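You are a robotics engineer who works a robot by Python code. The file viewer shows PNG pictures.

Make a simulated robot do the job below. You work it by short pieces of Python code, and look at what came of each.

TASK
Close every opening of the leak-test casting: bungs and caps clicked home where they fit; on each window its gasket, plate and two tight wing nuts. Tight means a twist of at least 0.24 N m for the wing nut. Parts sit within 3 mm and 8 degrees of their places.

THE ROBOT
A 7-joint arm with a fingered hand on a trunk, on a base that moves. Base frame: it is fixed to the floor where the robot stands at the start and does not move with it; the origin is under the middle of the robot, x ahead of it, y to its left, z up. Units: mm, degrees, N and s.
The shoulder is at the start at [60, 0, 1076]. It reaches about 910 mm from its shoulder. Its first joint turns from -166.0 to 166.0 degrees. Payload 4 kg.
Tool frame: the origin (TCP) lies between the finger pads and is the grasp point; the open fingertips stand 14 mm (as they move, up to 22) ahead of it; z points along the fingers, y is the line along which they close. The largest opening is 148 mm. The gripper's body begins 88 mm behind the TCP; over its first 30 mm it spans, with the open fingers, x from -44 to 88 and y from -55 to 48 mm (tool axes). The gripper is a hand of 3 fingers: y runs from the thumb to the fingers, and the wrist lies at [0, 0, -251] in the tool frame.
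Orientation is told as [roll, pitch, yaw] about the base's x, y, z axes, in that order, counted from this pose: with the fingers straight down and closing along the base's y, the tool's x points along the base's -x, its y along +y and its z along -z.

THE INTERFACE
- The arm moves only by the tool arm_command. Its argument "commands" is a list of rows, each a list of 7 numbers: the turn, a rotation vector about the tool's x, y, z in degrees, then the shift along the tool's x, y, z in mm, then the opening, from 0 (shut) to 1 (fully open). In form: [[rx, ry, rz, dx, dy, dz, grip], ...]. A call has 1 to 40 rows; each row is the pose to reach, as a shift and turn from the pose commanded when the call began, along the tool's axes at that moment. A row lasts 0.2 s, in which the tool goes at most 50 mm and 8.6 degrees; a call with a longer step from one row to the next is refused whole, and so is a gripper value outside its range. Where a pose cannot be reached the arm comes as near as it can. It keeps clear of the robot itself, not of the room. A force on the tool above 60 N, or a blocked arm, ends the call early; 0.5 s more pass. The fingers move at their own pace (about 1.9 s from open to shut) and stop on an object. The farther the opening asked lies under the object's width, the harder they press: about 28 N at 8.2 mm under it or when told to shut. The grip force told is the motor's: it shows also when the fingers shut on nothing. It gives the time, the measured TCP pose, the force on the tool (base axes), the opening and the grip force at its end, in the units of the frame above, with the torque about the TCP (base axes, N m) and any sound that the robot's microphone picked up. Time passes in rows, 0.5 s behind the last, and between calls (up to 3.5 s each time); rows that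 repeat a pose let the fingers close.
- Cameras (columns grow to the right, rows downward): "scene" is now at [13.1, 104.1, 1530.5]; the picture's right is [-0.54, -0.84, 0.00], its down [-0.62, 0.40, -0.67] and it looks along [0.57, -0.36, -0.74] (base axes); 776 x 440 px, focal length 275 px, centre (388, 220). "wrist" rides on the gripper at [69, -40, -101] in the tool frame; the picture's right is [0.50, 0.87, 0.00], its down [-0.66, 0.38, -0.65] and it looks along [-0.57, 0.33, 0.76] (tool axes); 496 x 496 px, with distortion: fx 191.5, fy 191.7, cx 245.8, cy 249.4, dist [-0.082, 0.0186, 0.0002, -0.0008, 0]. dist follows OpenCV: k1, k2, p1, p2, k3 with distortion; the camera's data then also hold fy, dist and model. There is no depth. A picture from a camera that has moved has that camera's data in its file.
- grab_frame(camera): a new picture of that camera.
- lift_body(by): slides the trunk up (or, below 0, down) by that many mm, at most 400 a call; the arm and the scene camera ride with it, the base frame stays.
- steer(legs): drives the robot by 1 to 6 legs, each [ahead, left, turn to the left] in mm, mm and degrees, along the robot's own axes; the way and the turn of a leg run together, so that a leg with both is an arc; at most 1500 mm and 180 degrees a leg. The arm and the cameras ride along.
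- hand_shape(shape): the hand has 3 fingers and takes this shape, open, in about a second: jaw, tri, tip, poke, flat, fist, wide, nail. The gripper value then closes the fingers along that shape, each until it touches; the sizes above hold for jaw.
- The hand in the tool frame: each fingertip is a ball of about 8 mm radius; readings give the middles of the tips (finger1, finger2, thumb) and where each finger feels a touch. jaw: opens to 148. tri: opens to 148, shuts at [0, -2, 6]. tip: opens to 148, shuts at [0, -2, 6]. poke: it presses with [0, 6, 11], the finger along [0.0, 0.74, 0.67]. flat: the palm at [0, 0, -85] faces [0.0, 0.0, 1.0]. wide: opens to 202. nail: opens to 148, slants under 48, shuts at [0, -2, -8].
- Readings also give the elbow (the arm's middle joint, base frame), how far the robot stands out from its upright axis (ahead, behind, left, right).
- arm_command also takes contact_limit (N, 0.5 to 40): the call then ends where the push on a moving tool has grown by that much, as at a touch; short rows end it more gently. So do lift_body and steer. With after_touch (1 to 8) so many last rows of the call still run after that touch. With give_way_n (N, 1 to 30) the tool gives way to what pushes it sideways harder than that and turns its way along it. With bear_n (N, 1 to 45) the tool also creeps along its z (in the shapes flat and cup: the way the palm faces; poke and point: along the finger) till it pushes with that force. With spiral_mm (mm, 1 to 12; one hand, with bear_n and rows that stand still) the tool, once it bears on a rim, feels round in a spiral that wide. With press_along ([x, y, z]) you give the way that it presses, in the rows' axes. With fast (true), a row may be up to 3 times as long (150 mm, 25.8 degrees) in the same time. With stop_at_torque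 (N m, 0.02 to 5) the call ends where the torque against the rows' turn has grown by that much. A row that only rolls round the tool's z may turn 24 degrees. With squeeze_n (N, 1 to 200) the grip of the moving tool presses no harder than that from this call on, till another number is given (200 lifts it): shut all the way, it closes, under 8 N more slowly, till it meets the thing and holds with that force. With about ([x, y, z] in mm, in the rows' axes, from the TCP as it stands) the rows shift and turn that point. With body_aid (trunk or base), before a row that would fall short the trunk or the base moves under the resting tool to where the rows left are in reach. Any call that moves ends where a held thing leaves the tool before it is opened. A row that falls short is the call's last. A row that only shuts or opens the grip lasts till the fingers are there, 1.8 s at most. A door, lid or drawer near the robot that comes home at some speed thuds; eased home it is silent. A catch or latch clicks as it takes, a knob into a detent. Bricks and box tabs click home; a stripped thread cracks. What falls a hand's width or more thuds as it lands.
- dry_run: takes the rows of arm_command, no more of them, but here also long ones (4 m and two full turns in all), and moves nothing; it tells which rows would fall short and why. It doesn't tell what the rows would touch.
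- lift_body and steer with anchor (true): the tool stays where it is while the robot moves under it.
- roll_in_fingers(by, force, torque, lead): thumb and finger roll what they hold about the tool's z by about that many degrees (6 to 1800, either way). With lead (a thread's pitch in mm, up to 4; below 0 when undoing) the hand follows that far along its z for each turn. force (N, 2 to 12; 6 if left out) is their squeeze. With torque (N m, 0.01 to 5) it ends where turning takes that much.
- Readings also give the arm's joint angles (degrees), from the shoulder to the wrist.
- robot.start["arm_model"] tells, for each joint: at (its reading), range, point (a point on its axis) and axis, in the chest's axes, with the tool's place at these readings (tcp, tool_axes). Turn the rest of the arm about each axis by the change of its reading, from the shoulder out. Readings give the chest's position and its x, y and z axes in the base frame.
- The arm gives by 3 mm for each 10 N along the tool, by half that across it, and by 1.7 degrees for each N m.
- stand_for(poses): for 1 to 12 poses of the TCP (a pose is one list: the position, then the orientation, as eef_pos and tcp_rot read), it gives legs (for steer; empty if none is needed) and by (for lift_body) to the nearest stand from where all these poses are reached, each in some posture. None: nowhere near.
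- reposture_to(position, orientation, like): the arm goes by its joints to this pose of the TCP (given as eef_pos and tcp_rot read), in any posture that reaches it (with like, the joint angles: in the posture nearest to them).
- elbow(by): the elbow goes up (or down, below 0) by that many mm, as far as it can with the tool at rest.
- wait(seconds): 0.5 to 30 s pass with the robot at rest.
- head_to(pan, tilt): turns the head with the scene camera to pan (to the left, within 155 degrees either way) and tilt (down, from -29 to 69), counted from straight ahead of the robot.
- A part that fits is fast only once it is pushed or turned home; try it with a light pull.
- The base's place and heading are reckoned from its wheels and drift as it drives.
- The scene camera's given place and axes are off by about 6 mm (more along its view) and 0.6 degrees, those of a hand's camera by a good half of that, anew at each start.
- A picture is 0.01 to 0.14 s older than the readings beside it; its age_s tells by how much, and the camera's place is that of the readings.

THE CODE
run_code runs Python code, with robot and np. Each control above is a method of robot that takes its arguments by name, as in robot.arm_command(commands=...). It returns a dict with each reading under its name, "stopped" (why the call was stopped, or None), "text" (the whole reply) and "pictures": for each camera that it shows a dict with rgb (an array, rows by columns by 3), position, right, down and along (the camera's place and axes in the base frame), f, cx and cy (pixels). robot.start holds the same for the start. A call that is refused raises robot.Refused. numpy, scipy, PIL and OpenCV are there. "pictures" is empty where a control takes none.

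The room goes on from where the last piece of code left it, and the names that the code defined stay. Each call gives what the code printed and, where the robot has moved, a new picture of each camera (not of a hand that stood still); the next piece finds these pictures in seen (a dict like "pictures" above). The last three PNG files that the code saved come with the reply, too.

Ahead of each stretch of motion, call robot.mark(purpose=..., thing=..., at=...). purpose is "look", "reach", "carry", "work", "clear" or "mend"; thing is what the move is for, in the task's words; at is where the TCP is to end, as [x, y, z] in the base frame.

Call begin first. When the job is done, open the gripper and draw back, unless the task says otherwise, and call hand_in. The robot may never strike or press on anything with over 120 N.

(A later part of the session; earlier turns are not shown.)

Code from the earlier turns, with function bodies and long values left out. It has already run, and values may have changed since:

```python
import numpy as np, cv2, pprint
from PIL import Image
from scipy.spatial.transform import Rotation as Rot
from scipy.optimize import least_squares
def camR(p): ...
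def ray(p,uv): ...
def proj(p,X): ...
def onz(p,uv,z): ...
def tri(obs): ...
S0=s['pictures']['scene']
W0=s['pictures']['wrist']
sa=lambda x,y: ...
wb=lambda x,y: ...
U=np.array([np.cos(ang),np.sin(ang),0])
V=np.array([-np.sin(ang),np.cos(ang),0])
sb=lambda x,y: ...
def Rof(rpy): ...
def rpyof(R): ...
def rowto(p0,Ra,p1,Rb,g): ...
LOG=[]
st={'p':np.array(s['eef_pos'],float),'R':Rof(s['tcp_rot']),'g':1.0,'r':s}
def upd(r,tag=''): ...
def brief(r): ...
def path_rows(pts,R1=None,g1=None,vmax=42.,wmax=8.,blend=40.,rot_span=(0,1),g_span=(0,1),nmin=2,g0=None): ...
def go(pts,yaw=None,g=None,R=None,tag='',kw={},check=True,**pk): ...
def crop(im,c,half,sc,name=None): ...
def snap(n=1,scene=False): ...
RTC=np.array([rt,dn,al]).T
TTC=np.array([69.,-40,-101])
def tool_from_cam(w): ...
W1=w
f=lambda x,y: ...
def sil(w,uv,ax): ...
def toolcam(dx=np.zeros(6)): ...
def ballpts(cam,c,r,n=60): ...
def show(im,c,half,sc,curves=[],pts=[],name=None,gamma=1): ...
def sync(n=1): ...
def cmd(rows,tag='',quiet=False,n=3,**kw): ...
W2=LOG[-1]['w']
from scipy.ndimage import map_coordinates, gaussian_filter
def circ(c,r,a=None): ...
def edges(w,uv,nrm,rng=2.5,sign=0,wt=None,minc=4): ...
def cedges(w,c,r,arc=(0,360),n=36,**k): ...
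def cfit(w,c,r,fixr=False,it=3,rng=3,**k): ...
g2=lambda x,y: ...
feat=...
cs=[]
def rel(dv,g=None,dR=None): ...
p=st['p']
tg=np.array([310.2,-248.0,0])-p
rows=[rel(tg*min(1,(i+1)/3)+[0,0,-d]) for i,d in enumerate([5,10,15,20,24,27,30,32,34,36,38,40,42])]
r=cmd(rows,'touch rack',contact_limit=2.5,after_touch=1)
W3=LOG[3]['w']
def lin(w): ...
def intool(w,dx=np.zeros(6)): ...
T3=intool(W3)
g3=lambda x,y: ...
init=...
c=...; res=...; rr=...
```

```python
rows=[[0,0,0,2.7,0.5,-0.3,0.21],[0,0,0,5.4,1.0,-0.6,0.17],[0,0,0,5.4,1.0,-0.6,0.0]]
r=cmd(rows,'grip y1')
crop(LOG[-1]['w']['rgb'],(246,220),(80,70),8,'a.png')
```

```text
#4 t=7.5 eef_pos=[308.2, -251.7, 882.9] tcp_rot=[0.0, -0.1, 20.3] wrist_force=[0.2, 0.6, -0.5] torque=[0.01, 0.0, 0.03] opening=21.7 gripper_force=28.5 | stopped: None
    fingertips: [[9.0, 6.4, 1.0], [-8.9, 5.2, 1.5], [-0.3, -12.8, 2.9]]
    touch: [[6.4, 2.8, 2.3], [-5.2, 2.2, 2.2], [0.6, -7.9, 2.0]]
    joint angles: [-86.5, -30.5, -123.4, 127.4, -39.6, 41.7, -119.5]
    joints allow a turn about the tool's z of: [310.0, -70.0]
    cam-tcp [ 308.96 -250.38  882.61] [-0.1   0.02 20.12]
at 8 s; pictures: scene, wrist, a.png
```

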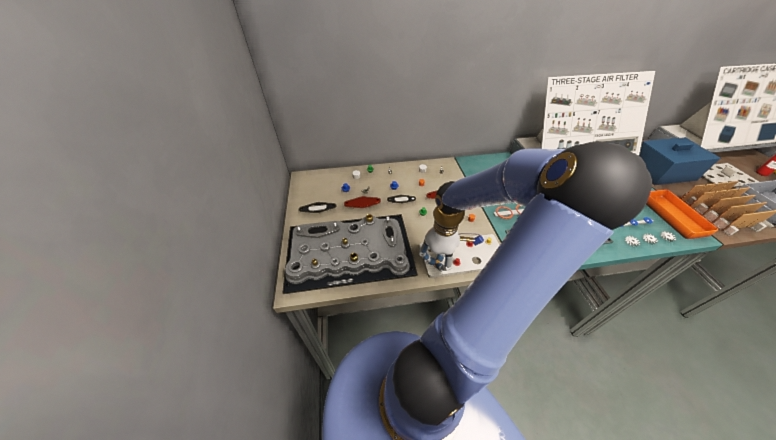

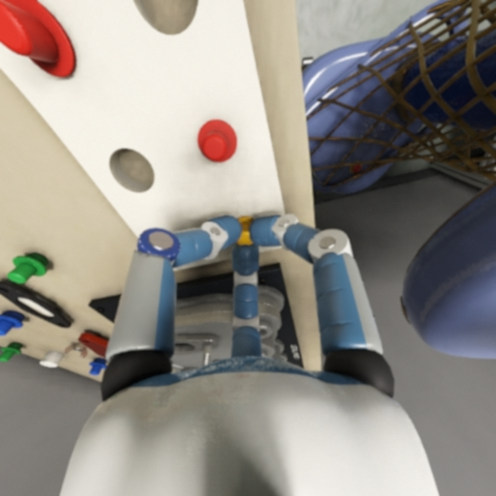

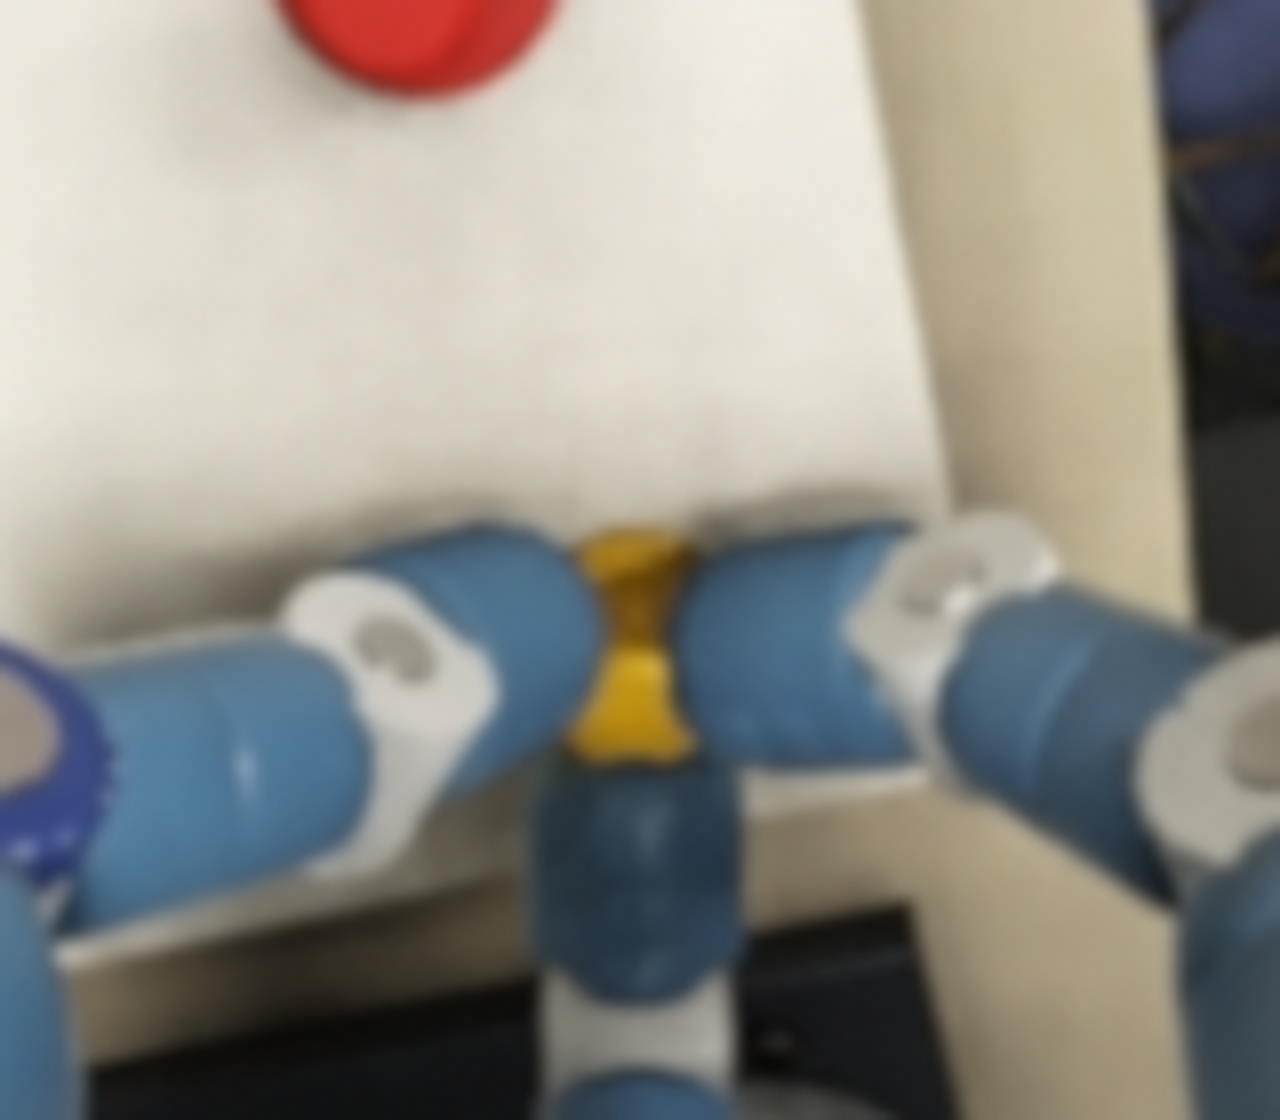

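```python
ims=[robot.grab_frame(camera='scene')['pictures']['scene'] for _ in range(8)]
S1=dict(ims[-1]);S1['rgb']=np.mean([i['rgb'] for i in ims],0).round().astype(np.uint8)
print(S1['position'],S0['position'])
Image.fromarray(S1['rgb'][205:295,278:422]).resize((1440,900),Image.BICUBIC).save('a.png')
for nm,a,z,ref in [('y1',(883,622),874,(308.3,-250.3)),('r1',(985,610),874,(284.8,-304.3)),('h2',(952,535),865,(338,-328)),('h3',(1084,601),865,(261,-361))]:
    print(nm,onz(S0,sa(*a),z),ref)
CP={'A':(178,627),'a':(273,607),'B':(377,605),'b':(469,582),'C':(567,579),'D':(697,594),'E':(222,540),'F':(325,528),'c':(425,503),'G':(523,508),'H':(470,436),'d':(547,386),'s1':(194,440),'s2':(377,422),'s3':(639,390),'s4':(660,492)}
for k,a in CP.items():
    X=onz(S0,sa(*a),900);print(k,X,round(X@U),round(X@V))
for k,(a,b,c) in {'G':((523,508),(599,752),(557,776)),'H':((470,436),(564,800),(499,808)),'d':((547,386),(495,791),(433,790)),'a':((273,607),(766,824),(680,862)),'s4':((660,492),(548,708),(535,728))}.items():
    print(k,*tri([(S0,sa(*a)),(W0,wb(*b)),(W1,f(*c))]))
```

```text
[  13.2  104.  1530.8] [  13.1  104.1 1530.5]
y1 [ 299.67 -240.79  874.  ] (308.3, -250.3)
r1 [ 274.69 -294.63  874.  ] (284.8, -304.3)
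h2 [ 329.18 -319.81  865.  ] (338, -328)
h3 [ 252.04 -352.48  865.  ] (261, -361)
A [491.08  95.1  900.  ] 413 282
a [475.47  46.98 900.  ] 418 231
B [446.03  -1.36 900.  ] 410 175
b [432.35 -50.78 900.  ] 417 124
C [404.8  -97.49 900.  ] 410 71
D [ 357.64 -152.61  900.  ] 389 1
E [533.57  53.83 900.  ] 469 260
F [509.86   1.12 900.  ] 468 203
c [495.26 -55.18 900.  ] 477 145
G [ 461.35 -101.31  900.  ] 464 89
H [ 526.72 -101.26  900.  ] 524 115
d [ 537.36 -161.22  900.  ] 557 64
s1 [613.91  40.68 900.  ] 548 280
s2 [567.43 -58.68 900.  ] 544 171
s3 [ 503.41 -207.88  900.  ] 545 8
s4 [ 428.42 -174.55  900.  ] 463 9
G [ 476.59 -108.96  887.23] [1.88, 1.13, 2.65]
H [ 539.78 -107.37  890.98] [1.59, 0.67, 1.98]
d [ 541.47 -164.16  901.32] [1.46, 0.93, 1.71]
a [480.1   45.46 899.23] [1.29, 0.54, 1.93]
s4 [ 427.62 -173.91  908.27] [1.49, 1.22, 2.19]
at 8 s; pictures: a.png
```

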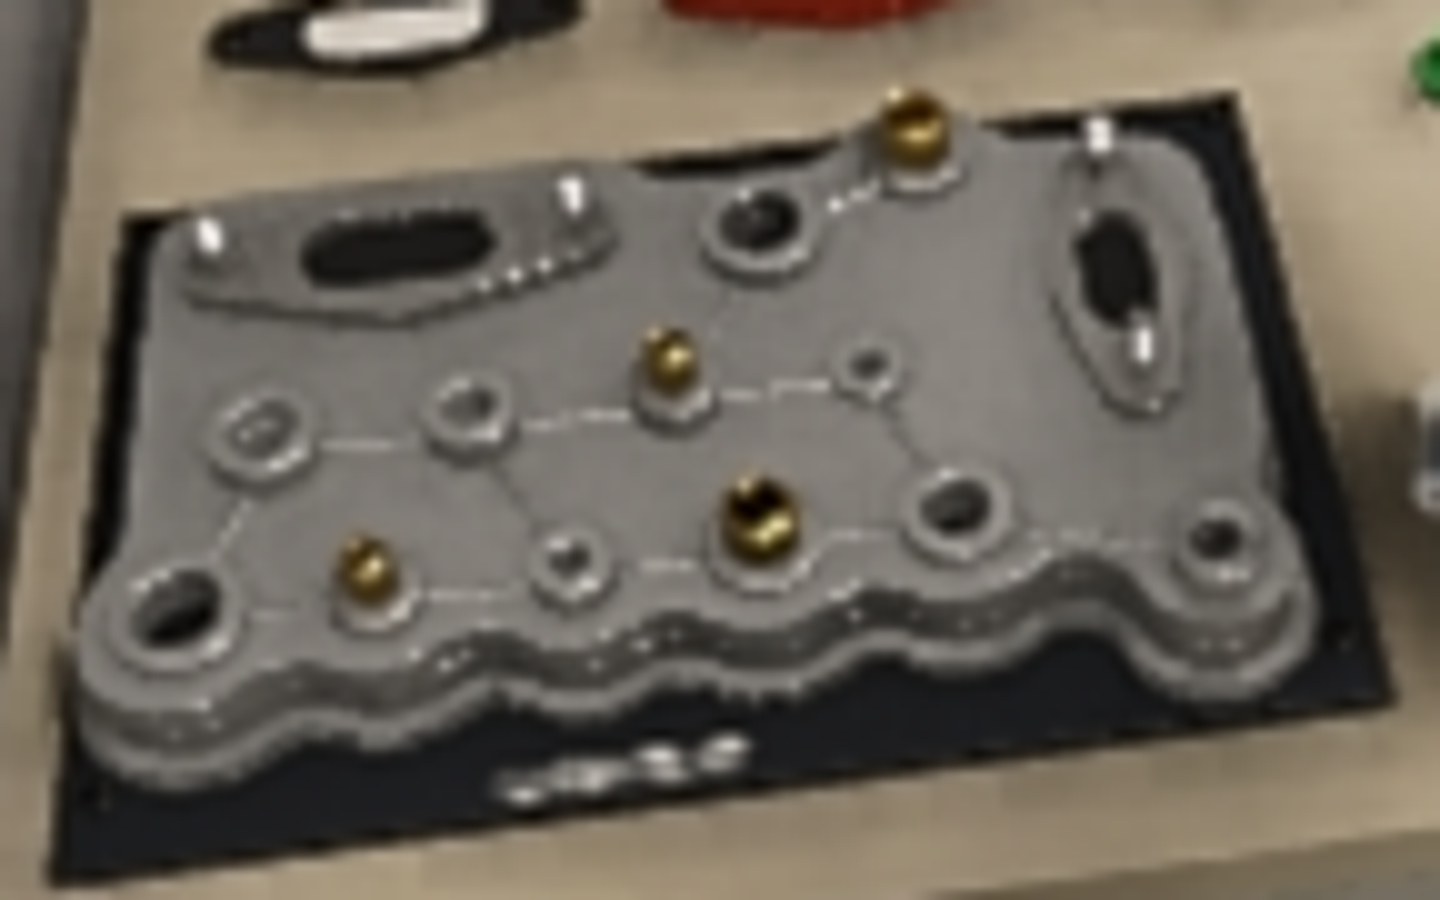

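```python
tc=toolcam()
def onplane(cam,uv,n,d):
    v=ray(cam,uv)[0];n=np.array(n,float);t=(d-n@cam['position'])/(n@v);return cam['position']+t*v
print('thumb joints',[onplane(tc,uv,[1,0,0],x) for uv,x in [((284,222),9),((329,243),12)]])
robot.mark(purpose='carry',thing='yellow bung',at=[470,-110,915])
p=st['p']
r=go([[p[0],p[1],975],[470,-110,985]],yaw=20,tag='over G',blend=60)
Image.fromarray(LOG[-1]['w']['rgb'][0:380]).resize((1488,1140),Image.BICUBIC).save('a.png')
```

```text
thumb joints [array([ 9.  , 31.94, 35.86]), array([12.  , 82.68, 35.94])]
#5 t=9.9 eef_pos=[465.8, -111.2, 984.6] tcp_rot=[0.0, 0.0, 20.3] wrist_force=[1.0, 0.2, 0.2] torque=[0.0, 0.02, -0.02] opening=21.6 gripper_force=28.5 | stopped: None
    fingertips: [[9.0, 6.4, 1.0], [-8.7, 4.9, 0.9], [-0.3, -12.8, 2.9]]
    touch: [[6.5, 2.9, 1.5], [-4.5, 2.0, 1.9], [0.6, -7.3, 2.3]]
    joint angles: [-115.8, -29.8, -116.8, 107.2, -30.3, 62.0, -99.3]
    joints allow a turn about the tool's z of: [280.0, -100.0]
    cam-tcp [ 464.82 -110.39  984.11] [-0.24  0.1  20.2 ]
at 10 s; pictures: scene, wrist, a.png
```

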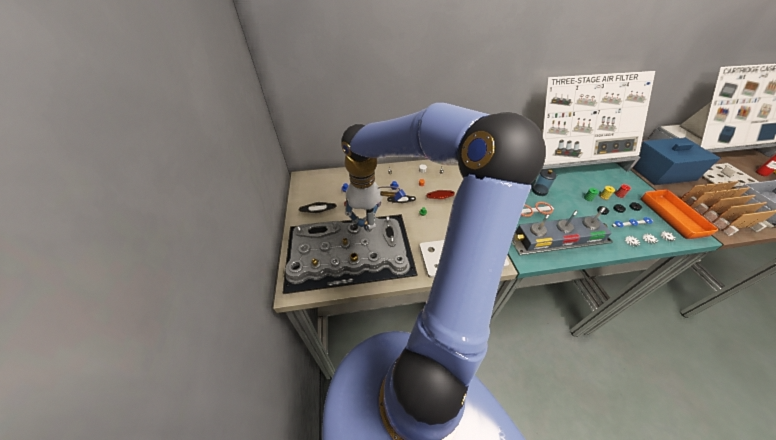

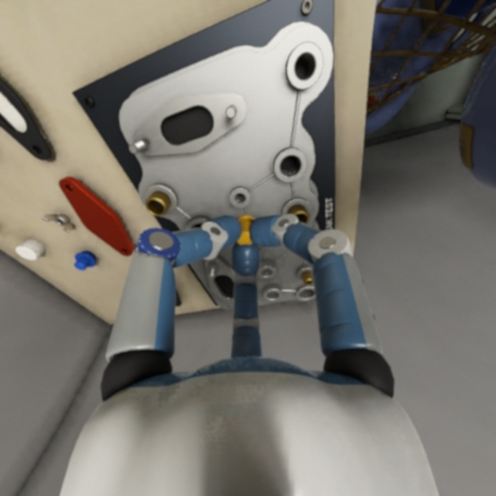

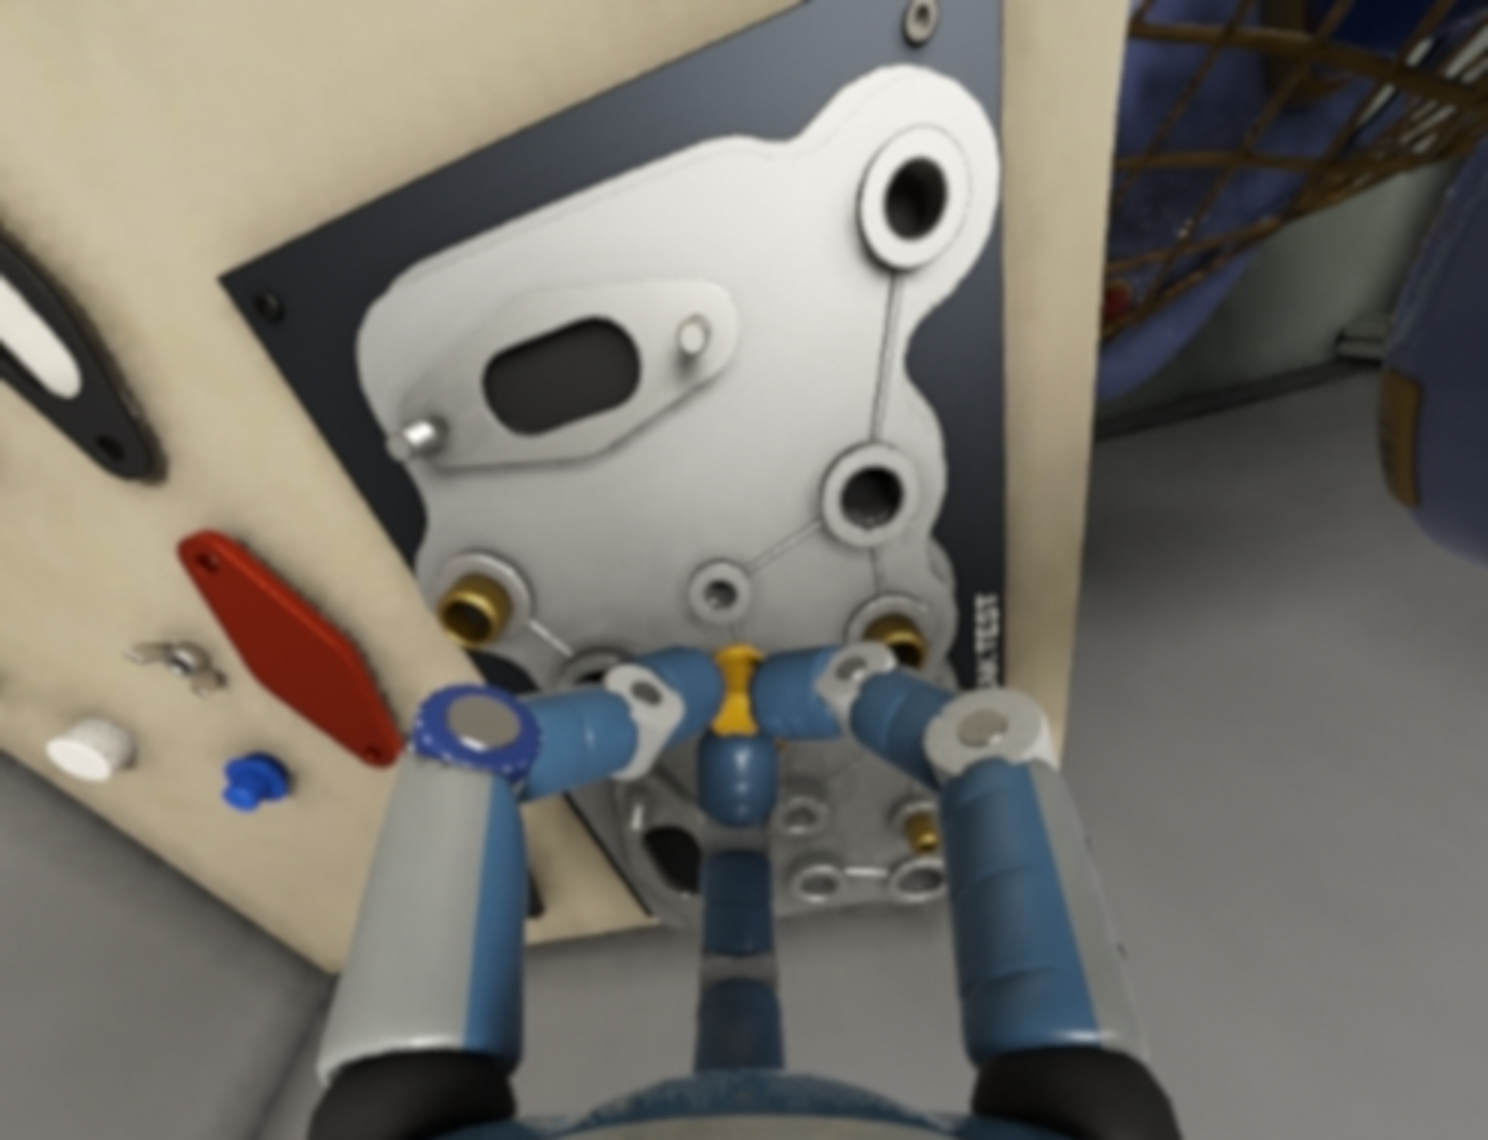

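```python
print('thumb joints',[onplane(tc,uv,[1,0,0],x) for uv,x in [((215,231),9),((160,241),12)]])
W5=snap(8)
a=show(W1['rgb'],(225,300),(70,60),10,gamma=0.7)
b=show(W0['rgb'],(250,280),(70,60),10,gamma=0.7)
Image.fromarray(a).save('a.png');Image.fromarray(b).save('b.png')
show(W5['rgb'],(230,140),(115,110),6,name='c.png')
```

```text
thumb joints [array([  9.  , -24.46, -16.95]), array([ 12.  , -46.22, -42.53])]
at 10 s; pictures: a.png, b.png, c.png
```

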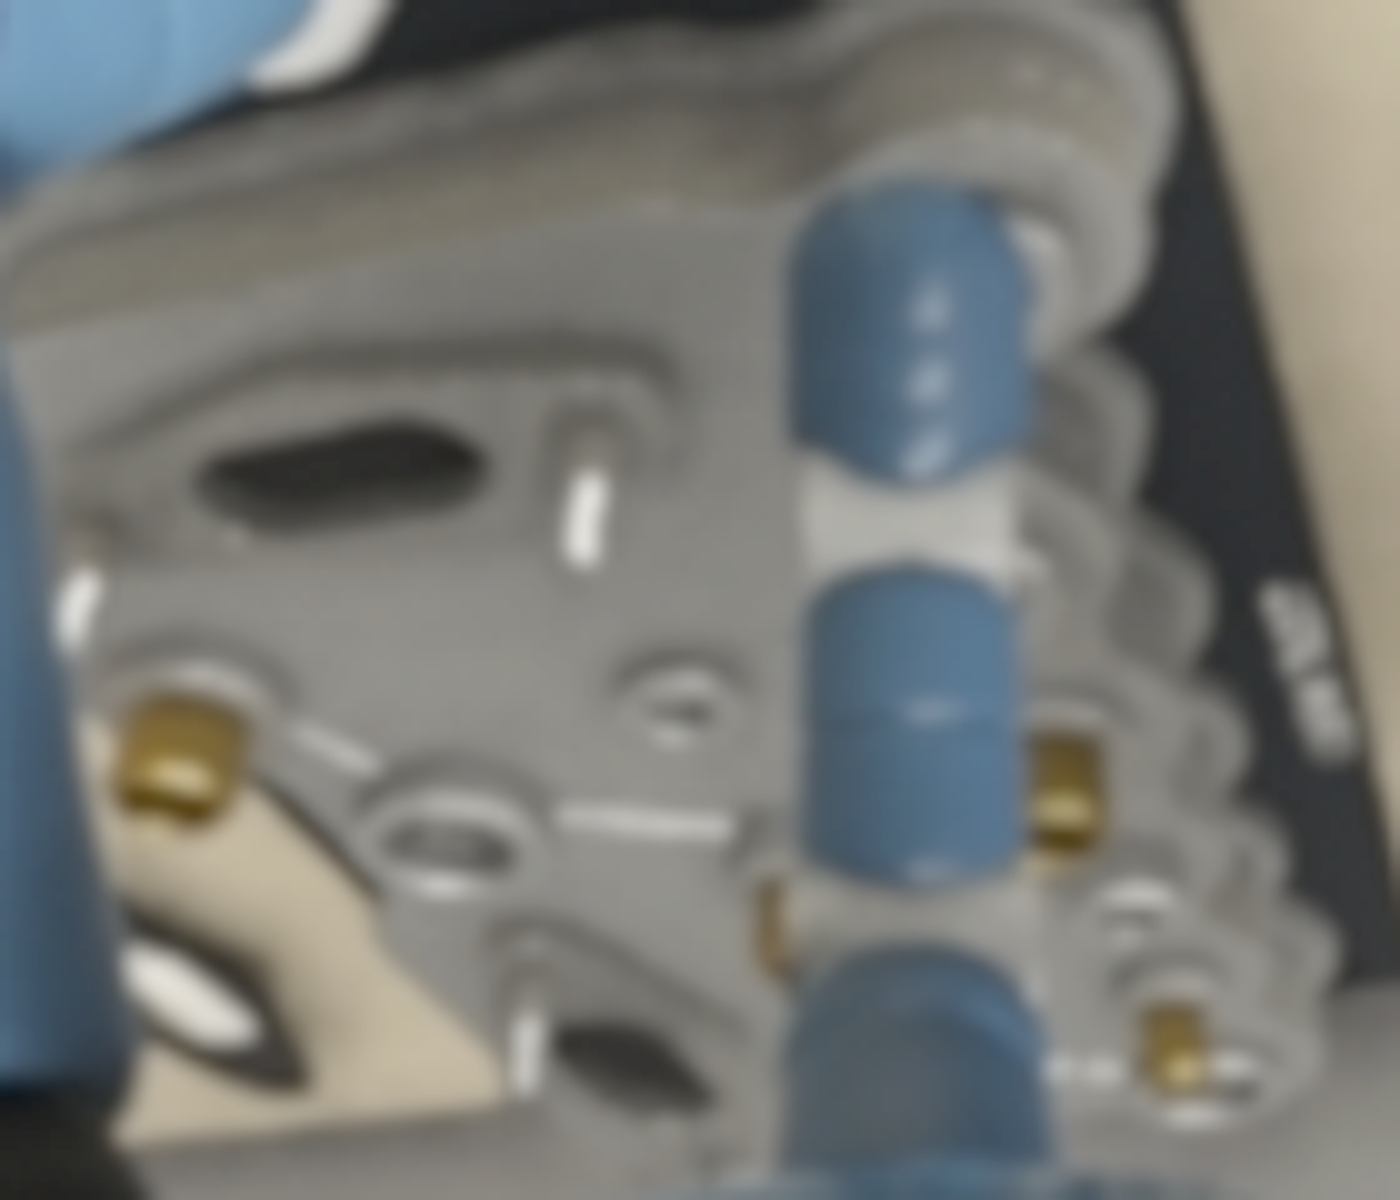

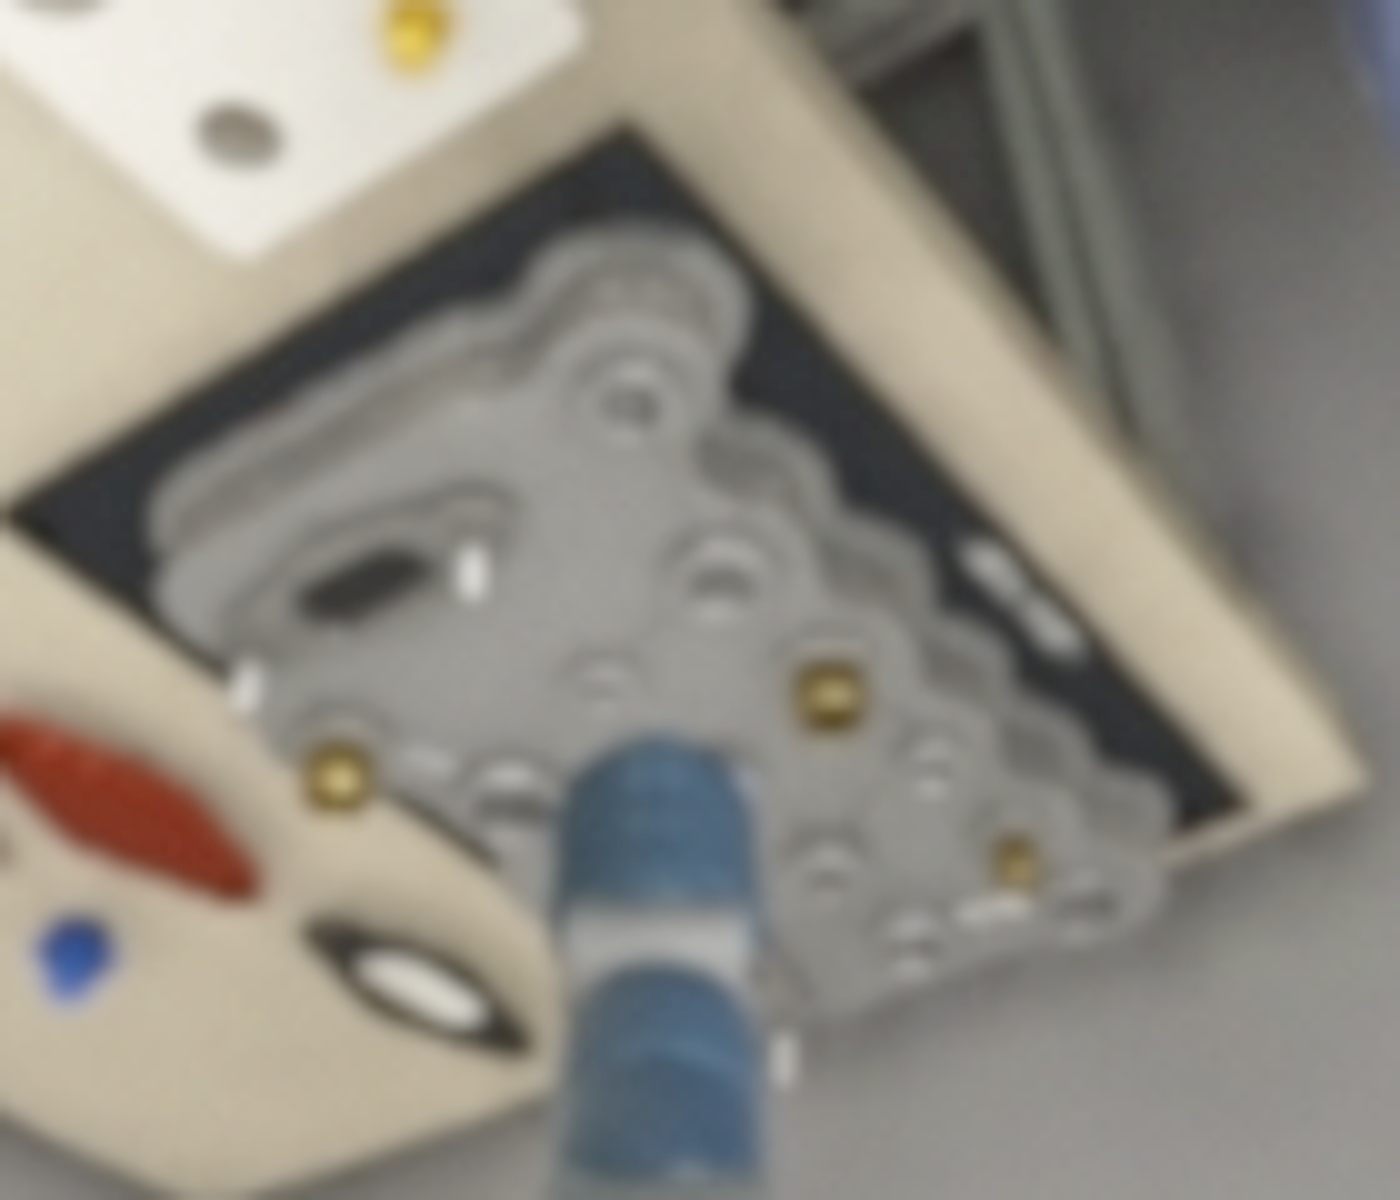

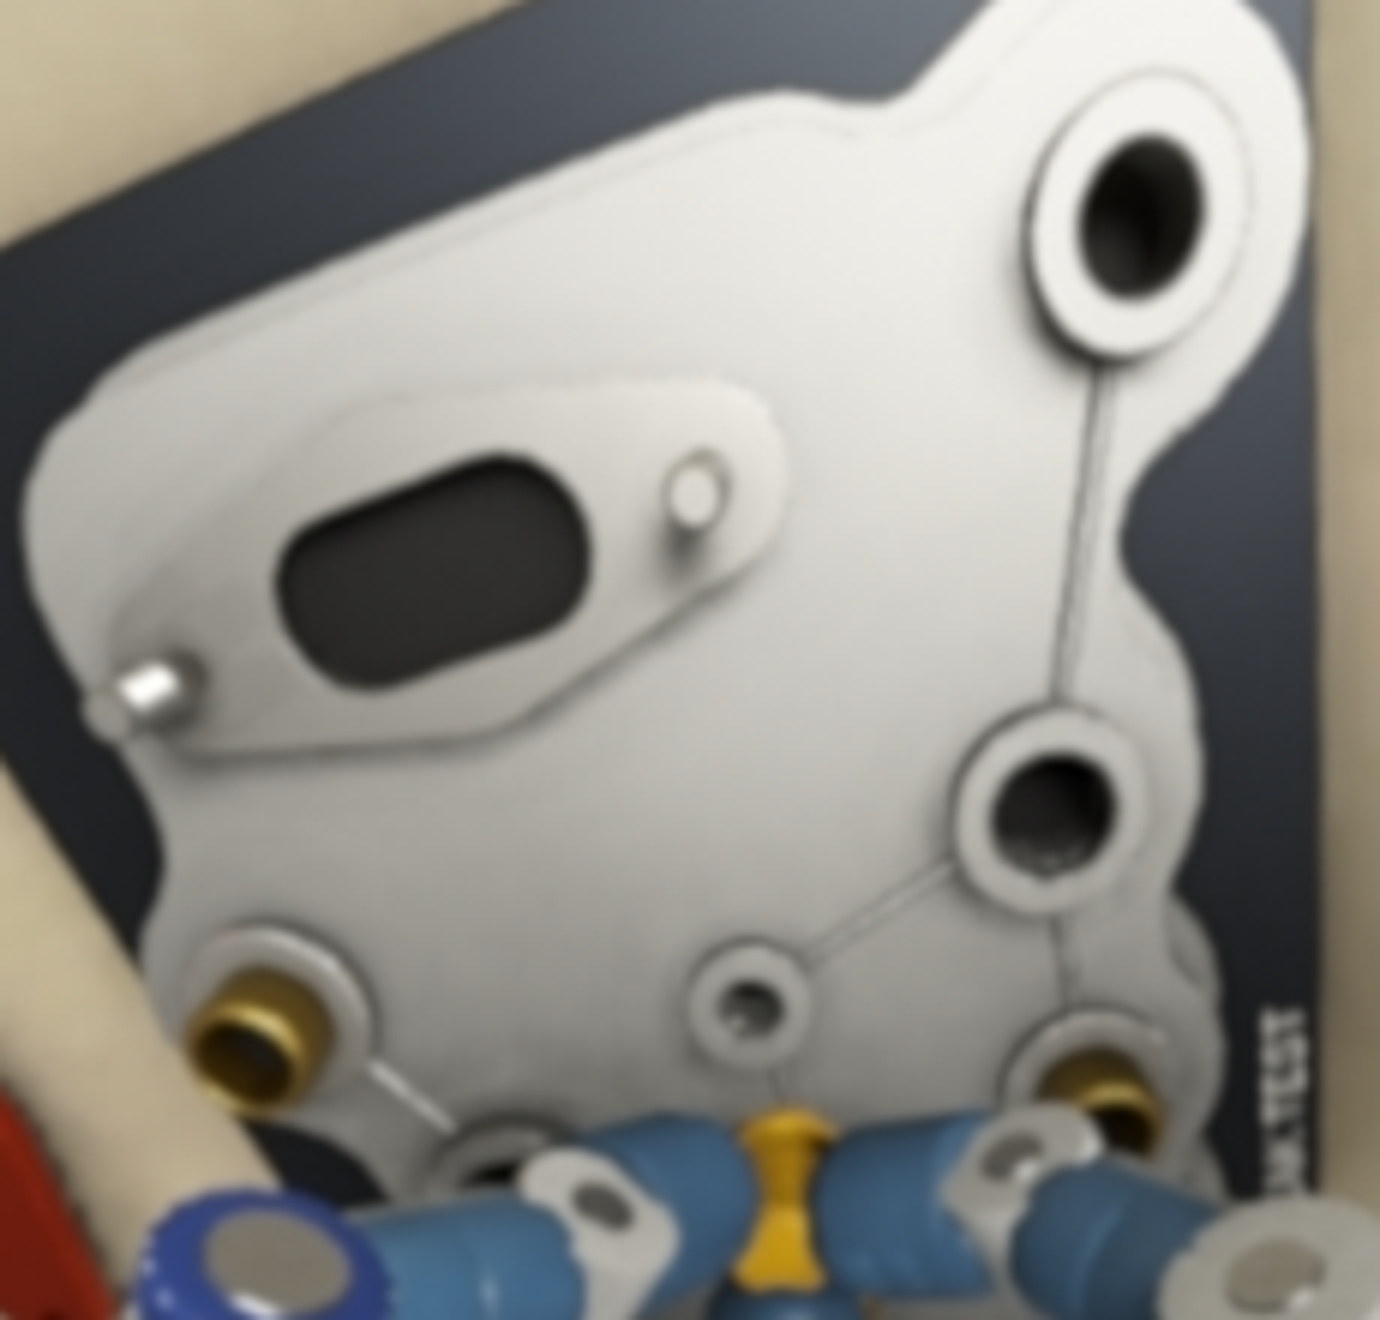

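```python
from scipy.sparse import lil_matrix
def avgpose(i):
    L=LOG[i];R=Rot.from_matrix([L['R'],L['Rc']]).mean().as_matrix();return (L['p']+L['pc'])/2,R
MNT=np.zeros(6);VC={};LM={};OBS={}
def camof(i,mnt=None,vc=None):
    mnt=MNT if mnt is None else mnt; vc=VC.get(i,np.zeros(6)) if vc is None else vc
    p,R=avgpose(i);p=p+vc[:3];R=Rot.from_rotvec(vc[3:],degrees=True).as_matrix()@R
    Rc=R@RTC@Rot.from_rotvec(mnt[3:],degrees=True).as_matrix()
    d={k:W1[k] for k in('f','fy','cx','cy','dist')}
    d.update(position=p+R@(TTC+mnt[:3]),right=Rc[:,0],down=Rc[:,1],along=Rc[:,2],rgb=LOG[i]['w']['rgb'],tp=p,tR=R);return d
def ob(name,i,uv,sig=0.5): OBS[(name,i)]=(np.array(uv,float),sig)
ZP={};TOBS=[]
def BA(verbose=True):
    global MNT
    names=sorted({n for n,i in OBS if sum(1 for m,j in OBS if m==n)>=2 or n in ZP});views=sorted({i for n,i in OBS if n in names})
    for n in names:
        if n not in LM:
            o=[(camof(i),OBS[(m,i)][0]) for m,i in OBS if m==n]
            LM[n]=tri(o)[0] if len(o)>1 else onz(*o[0],ZP[n][0])
    ni={n:k for k,n in enumerate(names)};nv=len(views)
    byv={i:[(n,*OBS[(n,j)]) for n,j in OBS if j==i and n in ni] for i in views}
    x0=np.r_[MNT,np.concatenate([VC.get(i,np.zeros(6)) for i in views]),np.concatenate([LM[n] for n in names])]
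    base={i:avgpose(i) for i in views};K={k:W1[k] for k in('f','fy','cx','cy','dist')}
    def res(x,split=False):
        m=x[:6];X=x[6+6*nv:].reshape(-1,3);out=[];Rm=RTC@Rot.from_rotvec(m[3:],degrees=True).as_matrix()
        for k,i in enumerate(views):
            vc=x[6+6*k:12+6*k];p,R=base[i];R=Rot.from_rotvec(vc[3:],degrees=True).as_matrix()@R;Rc=R@Rm
            c=dict(K,position=p+vc[:3]+R@(TTC+m[:3]),right=Rc[:,0],down=Rc[:,1],along=Rc[:,2])
            o=byv[i];e=(proj(c,X[[ni[q[0]] for q in o]])-np.array([q[1] for q in o]))
            if split: out.append({q[0]:ee.round(1).tolist() for q,ee in zip(o,e)});continue
            e=e/np.array([q[2] for q in o])[:,None];nn=np.linalg.norm(e,axis=1,keepdims=True)
            out.append((e*np.sqrt(2*(np.sqrt(1+nn**2/4)-1)*4)/np.maximum(nn,1e-9)).ravel());out.append(vc/[.8,.8,.8,.1,.1,.13])
        if split: return out
        out.append(m/[2,2,2,.35,.35,.35])
        out.append([(X[ni[n]][2]-z)/sg for n,(z,sg) in ZP.items() if n in ni])
        if TOBS:
            tcm=toolcam(m);out.append(np.concatenate([(proj(tcm,P)[0]-uv)/sg for P,uv,sg in TOBS]))
        return np.concatenate(out)
    q=least_squares(res,x0,x_scale=1.0,max_nfev=25);x=q.x;MNT=x[:6].copy()
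    for k,i in enumerate(views): VC[i]=x[6+6*k:12+6*k].copy()
    sd=np.sqrt(np.diag(np.linalg.pinv(q.jac.T@q.jac)))
    for n in names: LM[n]=x[6+6*nv+3*ni[n]:][:3].copy()
    print('mount',MNT,'+-',sd[:6],'cost',round(q.cost,1),'n',len(q.fun)-len(x))
    if verbose:
        for i,e in zip(views,res(x,True)): print(i,VC[i],{k:v for k,v in e.items() if np.hypot(*v)>0.6})
        for n in names: print(n,LM[n],sd[6+6*nv+3*ni[n]:][:3])
def cv(c,half,sc):
    hx,hy=(half,half) if np.isscalar(half) else half
    return lambda x,y:np.array([c[0]-hx+(x+.5)/sc-.5,c[1]-hy+(y+.5)/sc-.5])
def obc(name,i,uv,z,r0,sig=0.25,**k):
    w=camof(i);c,rr,e,res=cfit(lin(w),onz(w,uv,z),r0,**k);ob(name,i,proj(w,c)[0],sig);print(name,i,c,'r',round(rr,2),len(e),round(res,2));return c,rr
for k,(r0,d) in init.items():
    for i,uv in d.items(): obc(k,i,uv,865+(2 if k=='r1' else 0),r0,sig=0.4 if i==0 else 0.25)
obc('h2',4,(132,170),865,14);obc('r1',4,(217,140),867,11.2)
q1=cv((225,300),(70,60),10);q0=cv((250,280),(70,60),10);q5=cv((230,140),(115,110),6)
for n,uv,r0 in [('D',q5(1140,215),8.5),('C',q5(1053,815),11),('G',q5(750,1008),6)]: obc(n,5,uv,897,r0)
for n,uv in {'G':(680,712),'H':(450,848),'winS':(340,476),'winL':(632,1066),'B':(1130,918)}.items(): ob(n,1,q1(*uv),0.6)
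for n,uv in {'D':(632,402),'C':(720,580),'G':(603,684),'winS':(365,583),'B':(930,769),'F':(828,872),'E':(912,948),'A':(1088,905),'mc1':(626,120),'mc2':(3,515),'mc3':(1252,802),'H':(507,805)}.items(): ob(n,0,q0(*uv),0.7)
f3=lambda x,y:np.array([(x+.5)/3-.5,(y+.5)/3-.5])
ob('winS',5,q5(433,572),.5);ob('mc2',5,f3(218,277),.5);ob('F',5,f3(800,817),.7);ob('E',5,f3(818,884),.7);ob('A',5,f3(919,879),.7)
ob('mc1',1,cv((246,240),(75,55),9)(866,284),.5);ob('mc1',2,g2(805,828),.6);ob('mc1',3,g3(943,887),.5);ob('mc1',4,g3(912,903),.5);ob('mc2',2,g2(87,998),.7)
ZP['h2']=(865.5,1.0)
BA()
```

```text
h2 0 [ 337.75 -334.58  865.  ] r 13.92 36 0.15
h2 1 [ 338.69 -329.85  865.  ] r 14.07 36 0.04
h2 2 [ 338.1  -329.16  865.  ] r 14.04 36 0.04
h2 3 [ 337.28 -327.92  865.  ] r 13.87 36 0.02
h3 0 [ 259.3  -366.69  865.  ] r 14.03 36 0.11
h3 1 [ 260.68 -361.63  865.  ] r 14.15 36 0.04
r1 0 [ 283.58 -310.73  867.  ] r 11.7 36 0.27
r1 1 [ 285.09 -306.22  867.  ] r 11.28 36 0.06
r1 2 [ 284.91 -305.81  867.  ] r 11.19 36 0.06
r1 3 [ 284.71 -304.79  867.  ] r 11.07 36 0.07
h2 4 [ 337.05 -328.51  865.  ] r 13.92 36 0.03
r1 4 [ 284.35 -305.31  867.  ] r 11.14 36 0.09
D 5 [ 370.39 -156.85  897.  ] r 8.18 36 0.02
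C 5 [ 418.2  -101.36  897.  ] r 10.49 36 0.13
G 5 [ 477.4  -106.75  897.  ] r 6.0 36 0.09
mount [ 1.3  -0.02 -2.2  -0.22  0.65 -0.01] +- [1.9  1.9  1.52 0.18 0.19 0.23] cost 8.0 n 39
0 [-0.11  0.58  0.03  0.04 -0.    0.03] {'mc1': [0.3, -0.7], 'mc2': [-1.2, 0.5]}
1 [-0.01  0.12 -0.38  0.    0.01  0.03] {}
2 [-0.03  0.22 -0.26  0.01  0.01  0.  ] {}
3 [-0.04 -0.64  0.59 -0.01 -0.01 -0.01] {}
4 [ 0.23 -0.15  0.39 -0.01 -0.01  0.  ] {}
5 [-0.03 -0.12 -0.02  0.01  0.   -0.  ] {}
A [503.97 106.2  889.58] [3.47 6.09 4.71]
B [452.65  -0.42 901.55] [5.1  6.45 4.65]
C [415.73 -98.33 894.54] [2.03 2.38 3.49]
D [ 367.12 -155.76  894.75] [2.08 2.05 2.8 ]
E [543.83  57.99 900.37] [4.7  6.51 5.49]
F [520.76   8.13 898.87] [4.01 5.28 5.38]
G [ 477.2  -102.74  892.41] [2.19 2.3  2.69]
H [ 535.98 -104.06  899.72] [9.7  6.72 6.6 ]
h2 [ 337.22 -327.8   864.95] [2.17 2.05 0.95]
h3 [ 259.15 -360.8   863.74] [2.04 2.18 2.68]
mc1 [ 315.37 -186.77  851.89] [2.06 2.64 2.48]
mc2 [ 540.25 -281.44  856.87] [2.49 2.32 2.2 ]
r1 [ 283.44 -304.55  866.78] [2.02 2.   2.85]
winS [ 466.77 -186.19  895.09] [2.18 2.12 2.33]
at 10 s; pictures: none, as the robot has not moved
```

```python
def cur():
    c=camof(len(LOG)-1);st['p'],st['R']=c['tp'],c['tR'];return c
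cur()
r=go([[477,-104,940]],yaw=20,tag='pre G',kw=dict(n=6))
i=len(LOG)-1;c=cur()
show(c['rgb'],(246,215),(45,40),14,[proj(c,circ(LM['G'],6))],name='a.png')
show(c['rgb'],(240,130),(150,130),4,[proj(c,circ(LM[n],rr)) for n,rr in [('G',6),('C',10.5),('D',8.2)]],name='b.png')
```

```text
#6 t=10.7 eef_pos=[478.4, -105.4, 939.0] tcp_rot=[0.4, -0.2, 20.3] wrist_force=[0.6, -0.7, -0.1] torque=[0.03, -0.01, 0.02] opening=22.5 gripper_force=28.2 | stopped: None
    fingertips: [[9.0, 6.4, 1.0], [-8.7, 4.9, 0.9], [-0.3, -12.8, 2.9]]
    touch: [[6.0, 2.4, 2.3], [-4.5, 2.0, 1.4], [0.6, -8.3, 2.3]]
    joint angles: [-121.5, -34.8, -122.3, 108.4, -34.8, 56.6, -95.3]
    joints allow a turn about the tool's z of: [280.0, -100.0]
    cam-tcp [ 477.25 -104.47  938.24] [ 0.3  -0.11 20.2 ]
at 11 s; pictures: scene, wrist, a.png, b.png
```

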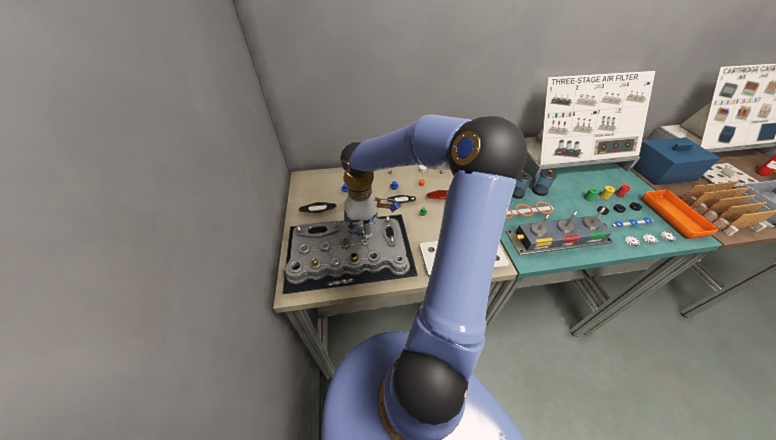

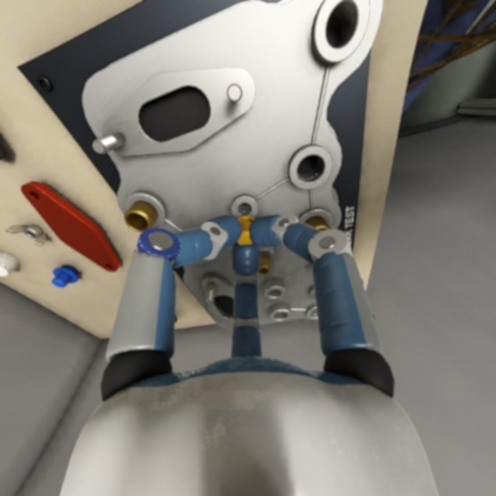

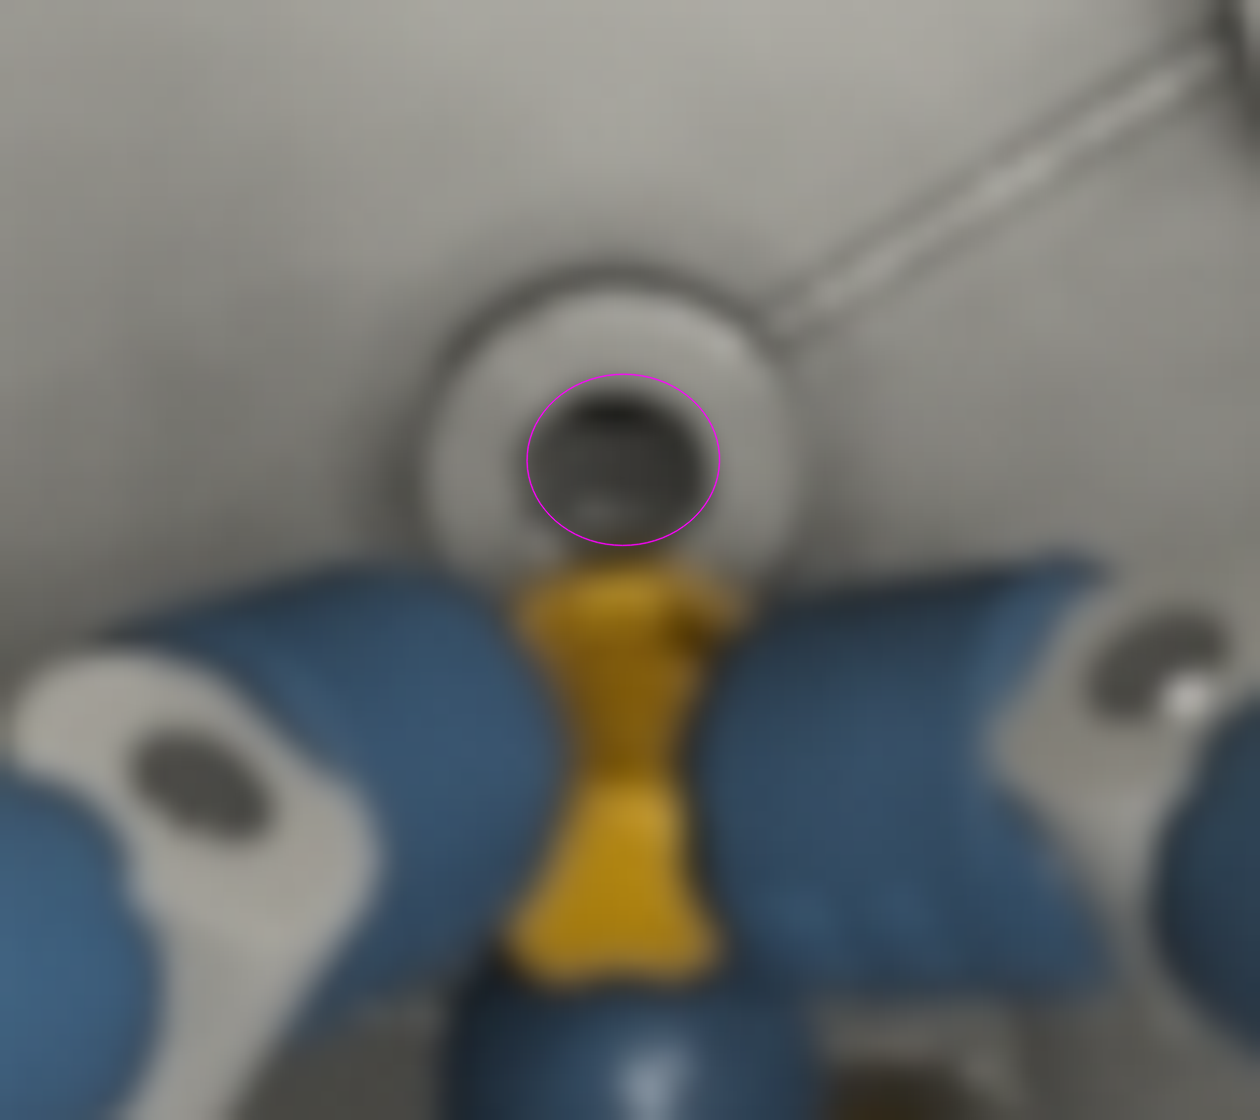

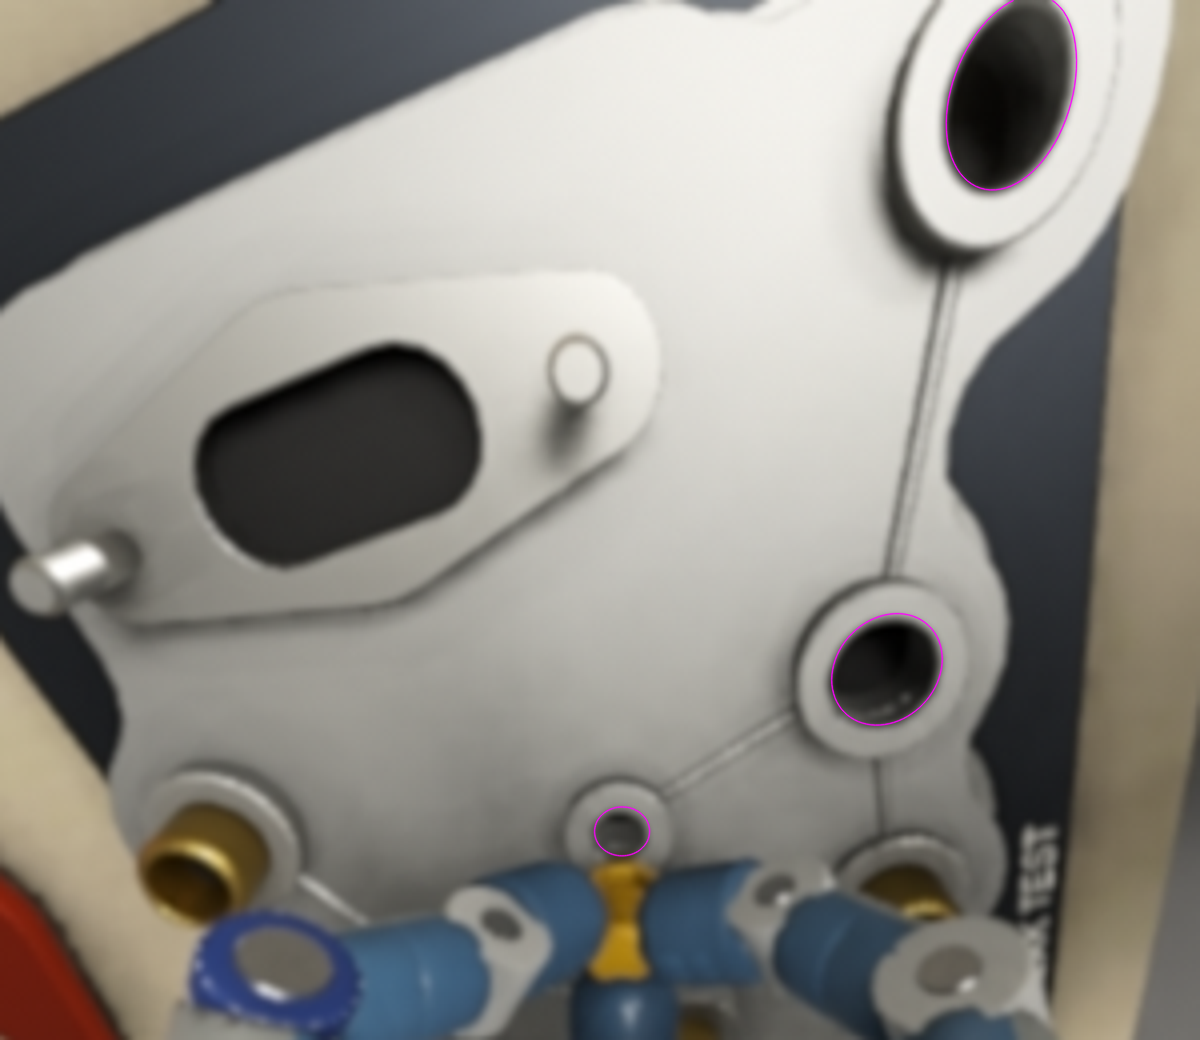

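```python
for n,r0 in [('D',8.2),('C',10.5)]: obc(n,6,proj(c,LM[n])[0],895,r0)
obc('G',6,cv((246,215),(45,40),14)(614,470),895,6,rng=1.5)
q6=cv((240,130),(150,130),4)
ob('winS',6,q6(339,455),.6);ob('mc2',6,(19.2,67.3),.7)
ob('s4',6,q6(579,371),.3);ob('s4',5,q5(695,495),.4);ob('s3',6,q6(38,587),.4);ob('s3',5,q5(108,714),.5)
ob('d',6,q6(186,882),.4);ob('d',5,q5(248,1061),.4);ob('d',1,q1(172,803),.7)
ob('s4',1,q1(583,590),1.0)
u0=proj(toolcam(),[0,0,6])[0];print(u0)
TOBS=[(np.array([0,0,6.]),np.array([246.3,u0[1]]),np.array([.4,1.2]))]
BA()
c=cur();print('G in tool',c['tR'].T@(LM['G']-c['tp']))
tcm=toolcam(MNT);qq=cv((246,215),(45,40),14)
show(c['rgb'],(246,225),(25,30),20,[proj(tcm,circ([0,0,14],9)),proj(tcm,circ([0,0,-1],6)),proj(c,circ(LM['G'],6))],name='a.png')
```

```text
D 6 [ 367.67 -155.77  895.  ] r 8.5 31 0.02
C 6 [416.47 -98.16 895.  ] r 10.82 36 0.08
G 6 [ 477.39 -103.41  895.  ] r 6.27 36 0.1
[246.   235.34]
mount [ 1.1  -2.41 -1.92 -0.32  0.58  0.02] +- [1.12 0.71 1.35 0.16 0.17 0.21] cost 14.1 n 58
0 [-0.05  0.8   0.1   0.06 -0.01  0.03] {'mc1': [0.2, -0.7], 'mc2': [-1.1, 0.4]}
1 [-0.07  0.   -0.31  0.01  0.    0.01] {'s4': [-0.9, -0.5]}
2 [ 0.01  0.16 -0.32  0.01  0.03  0.01] {}
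3 [ 0.02 -0.68  0.59 -0.01 -0.01 -0.01] {}
4 [ 0.28 -0.19  0.39 -0.01 -0.01  0.01] {}
5 [ 0.29 -0.14  0.24  0.03  0.01  0.  ] {'d': [-0.7, -0.4]}
6 [-0.47  0.05 -0.29 -0.04 -0.02  0.  ] {}
A [506.01 104.38 889.85] [2.88 5.83 4.51]
B [454.76  -2.14 901.57] [4.8  6.29 4.49]
C [ 417.39 -100.49  895.07] [0.97 1.49 2.68]
D [ 368.94 -157.81  895.52] [1.1  1.1  2.13]
E [545.77  55.94 900.74] [4.25 6.25 5.31]
F [522.58   6.02 899.23] [3.53 4.96 5.21]
G [ 478.86 -104.79  892.76] [1.22 1.43 2.4 ]
H [ 538.31 -106.02  899.66] [9.57 6.53 6.49]
d [ 544.97 -161.05  912.02] [2.1  1.26 2.59]
h2 [ 338.4  -329.99  864.87] [1.03 1.12 0.94]
h3 [ 260.33 -362.95  863.25] [1.06 1.26 2.56]
mc1 [ 316.85 -188.82  851.67] [1.18 1.96 2.39]
mc2 [ 542.26 -283.7   856.17] [1.46 1.43 2.01]
r1 [ 284.72 -306.68  866.43] [1.04 1.03 2.77]
s3 [ 510.29 -205.56  916.38] [2.5  1.47 3.83]
s4 [ 430.35 -171.17  922.53] [0.99 1.09 2.31]
winS [ 468.22 -188.22  895.03] [1.15 1.14 2.07]
G in tool [-1.33 -0.67 45.58]
at 11 s; pictures: a.png
```

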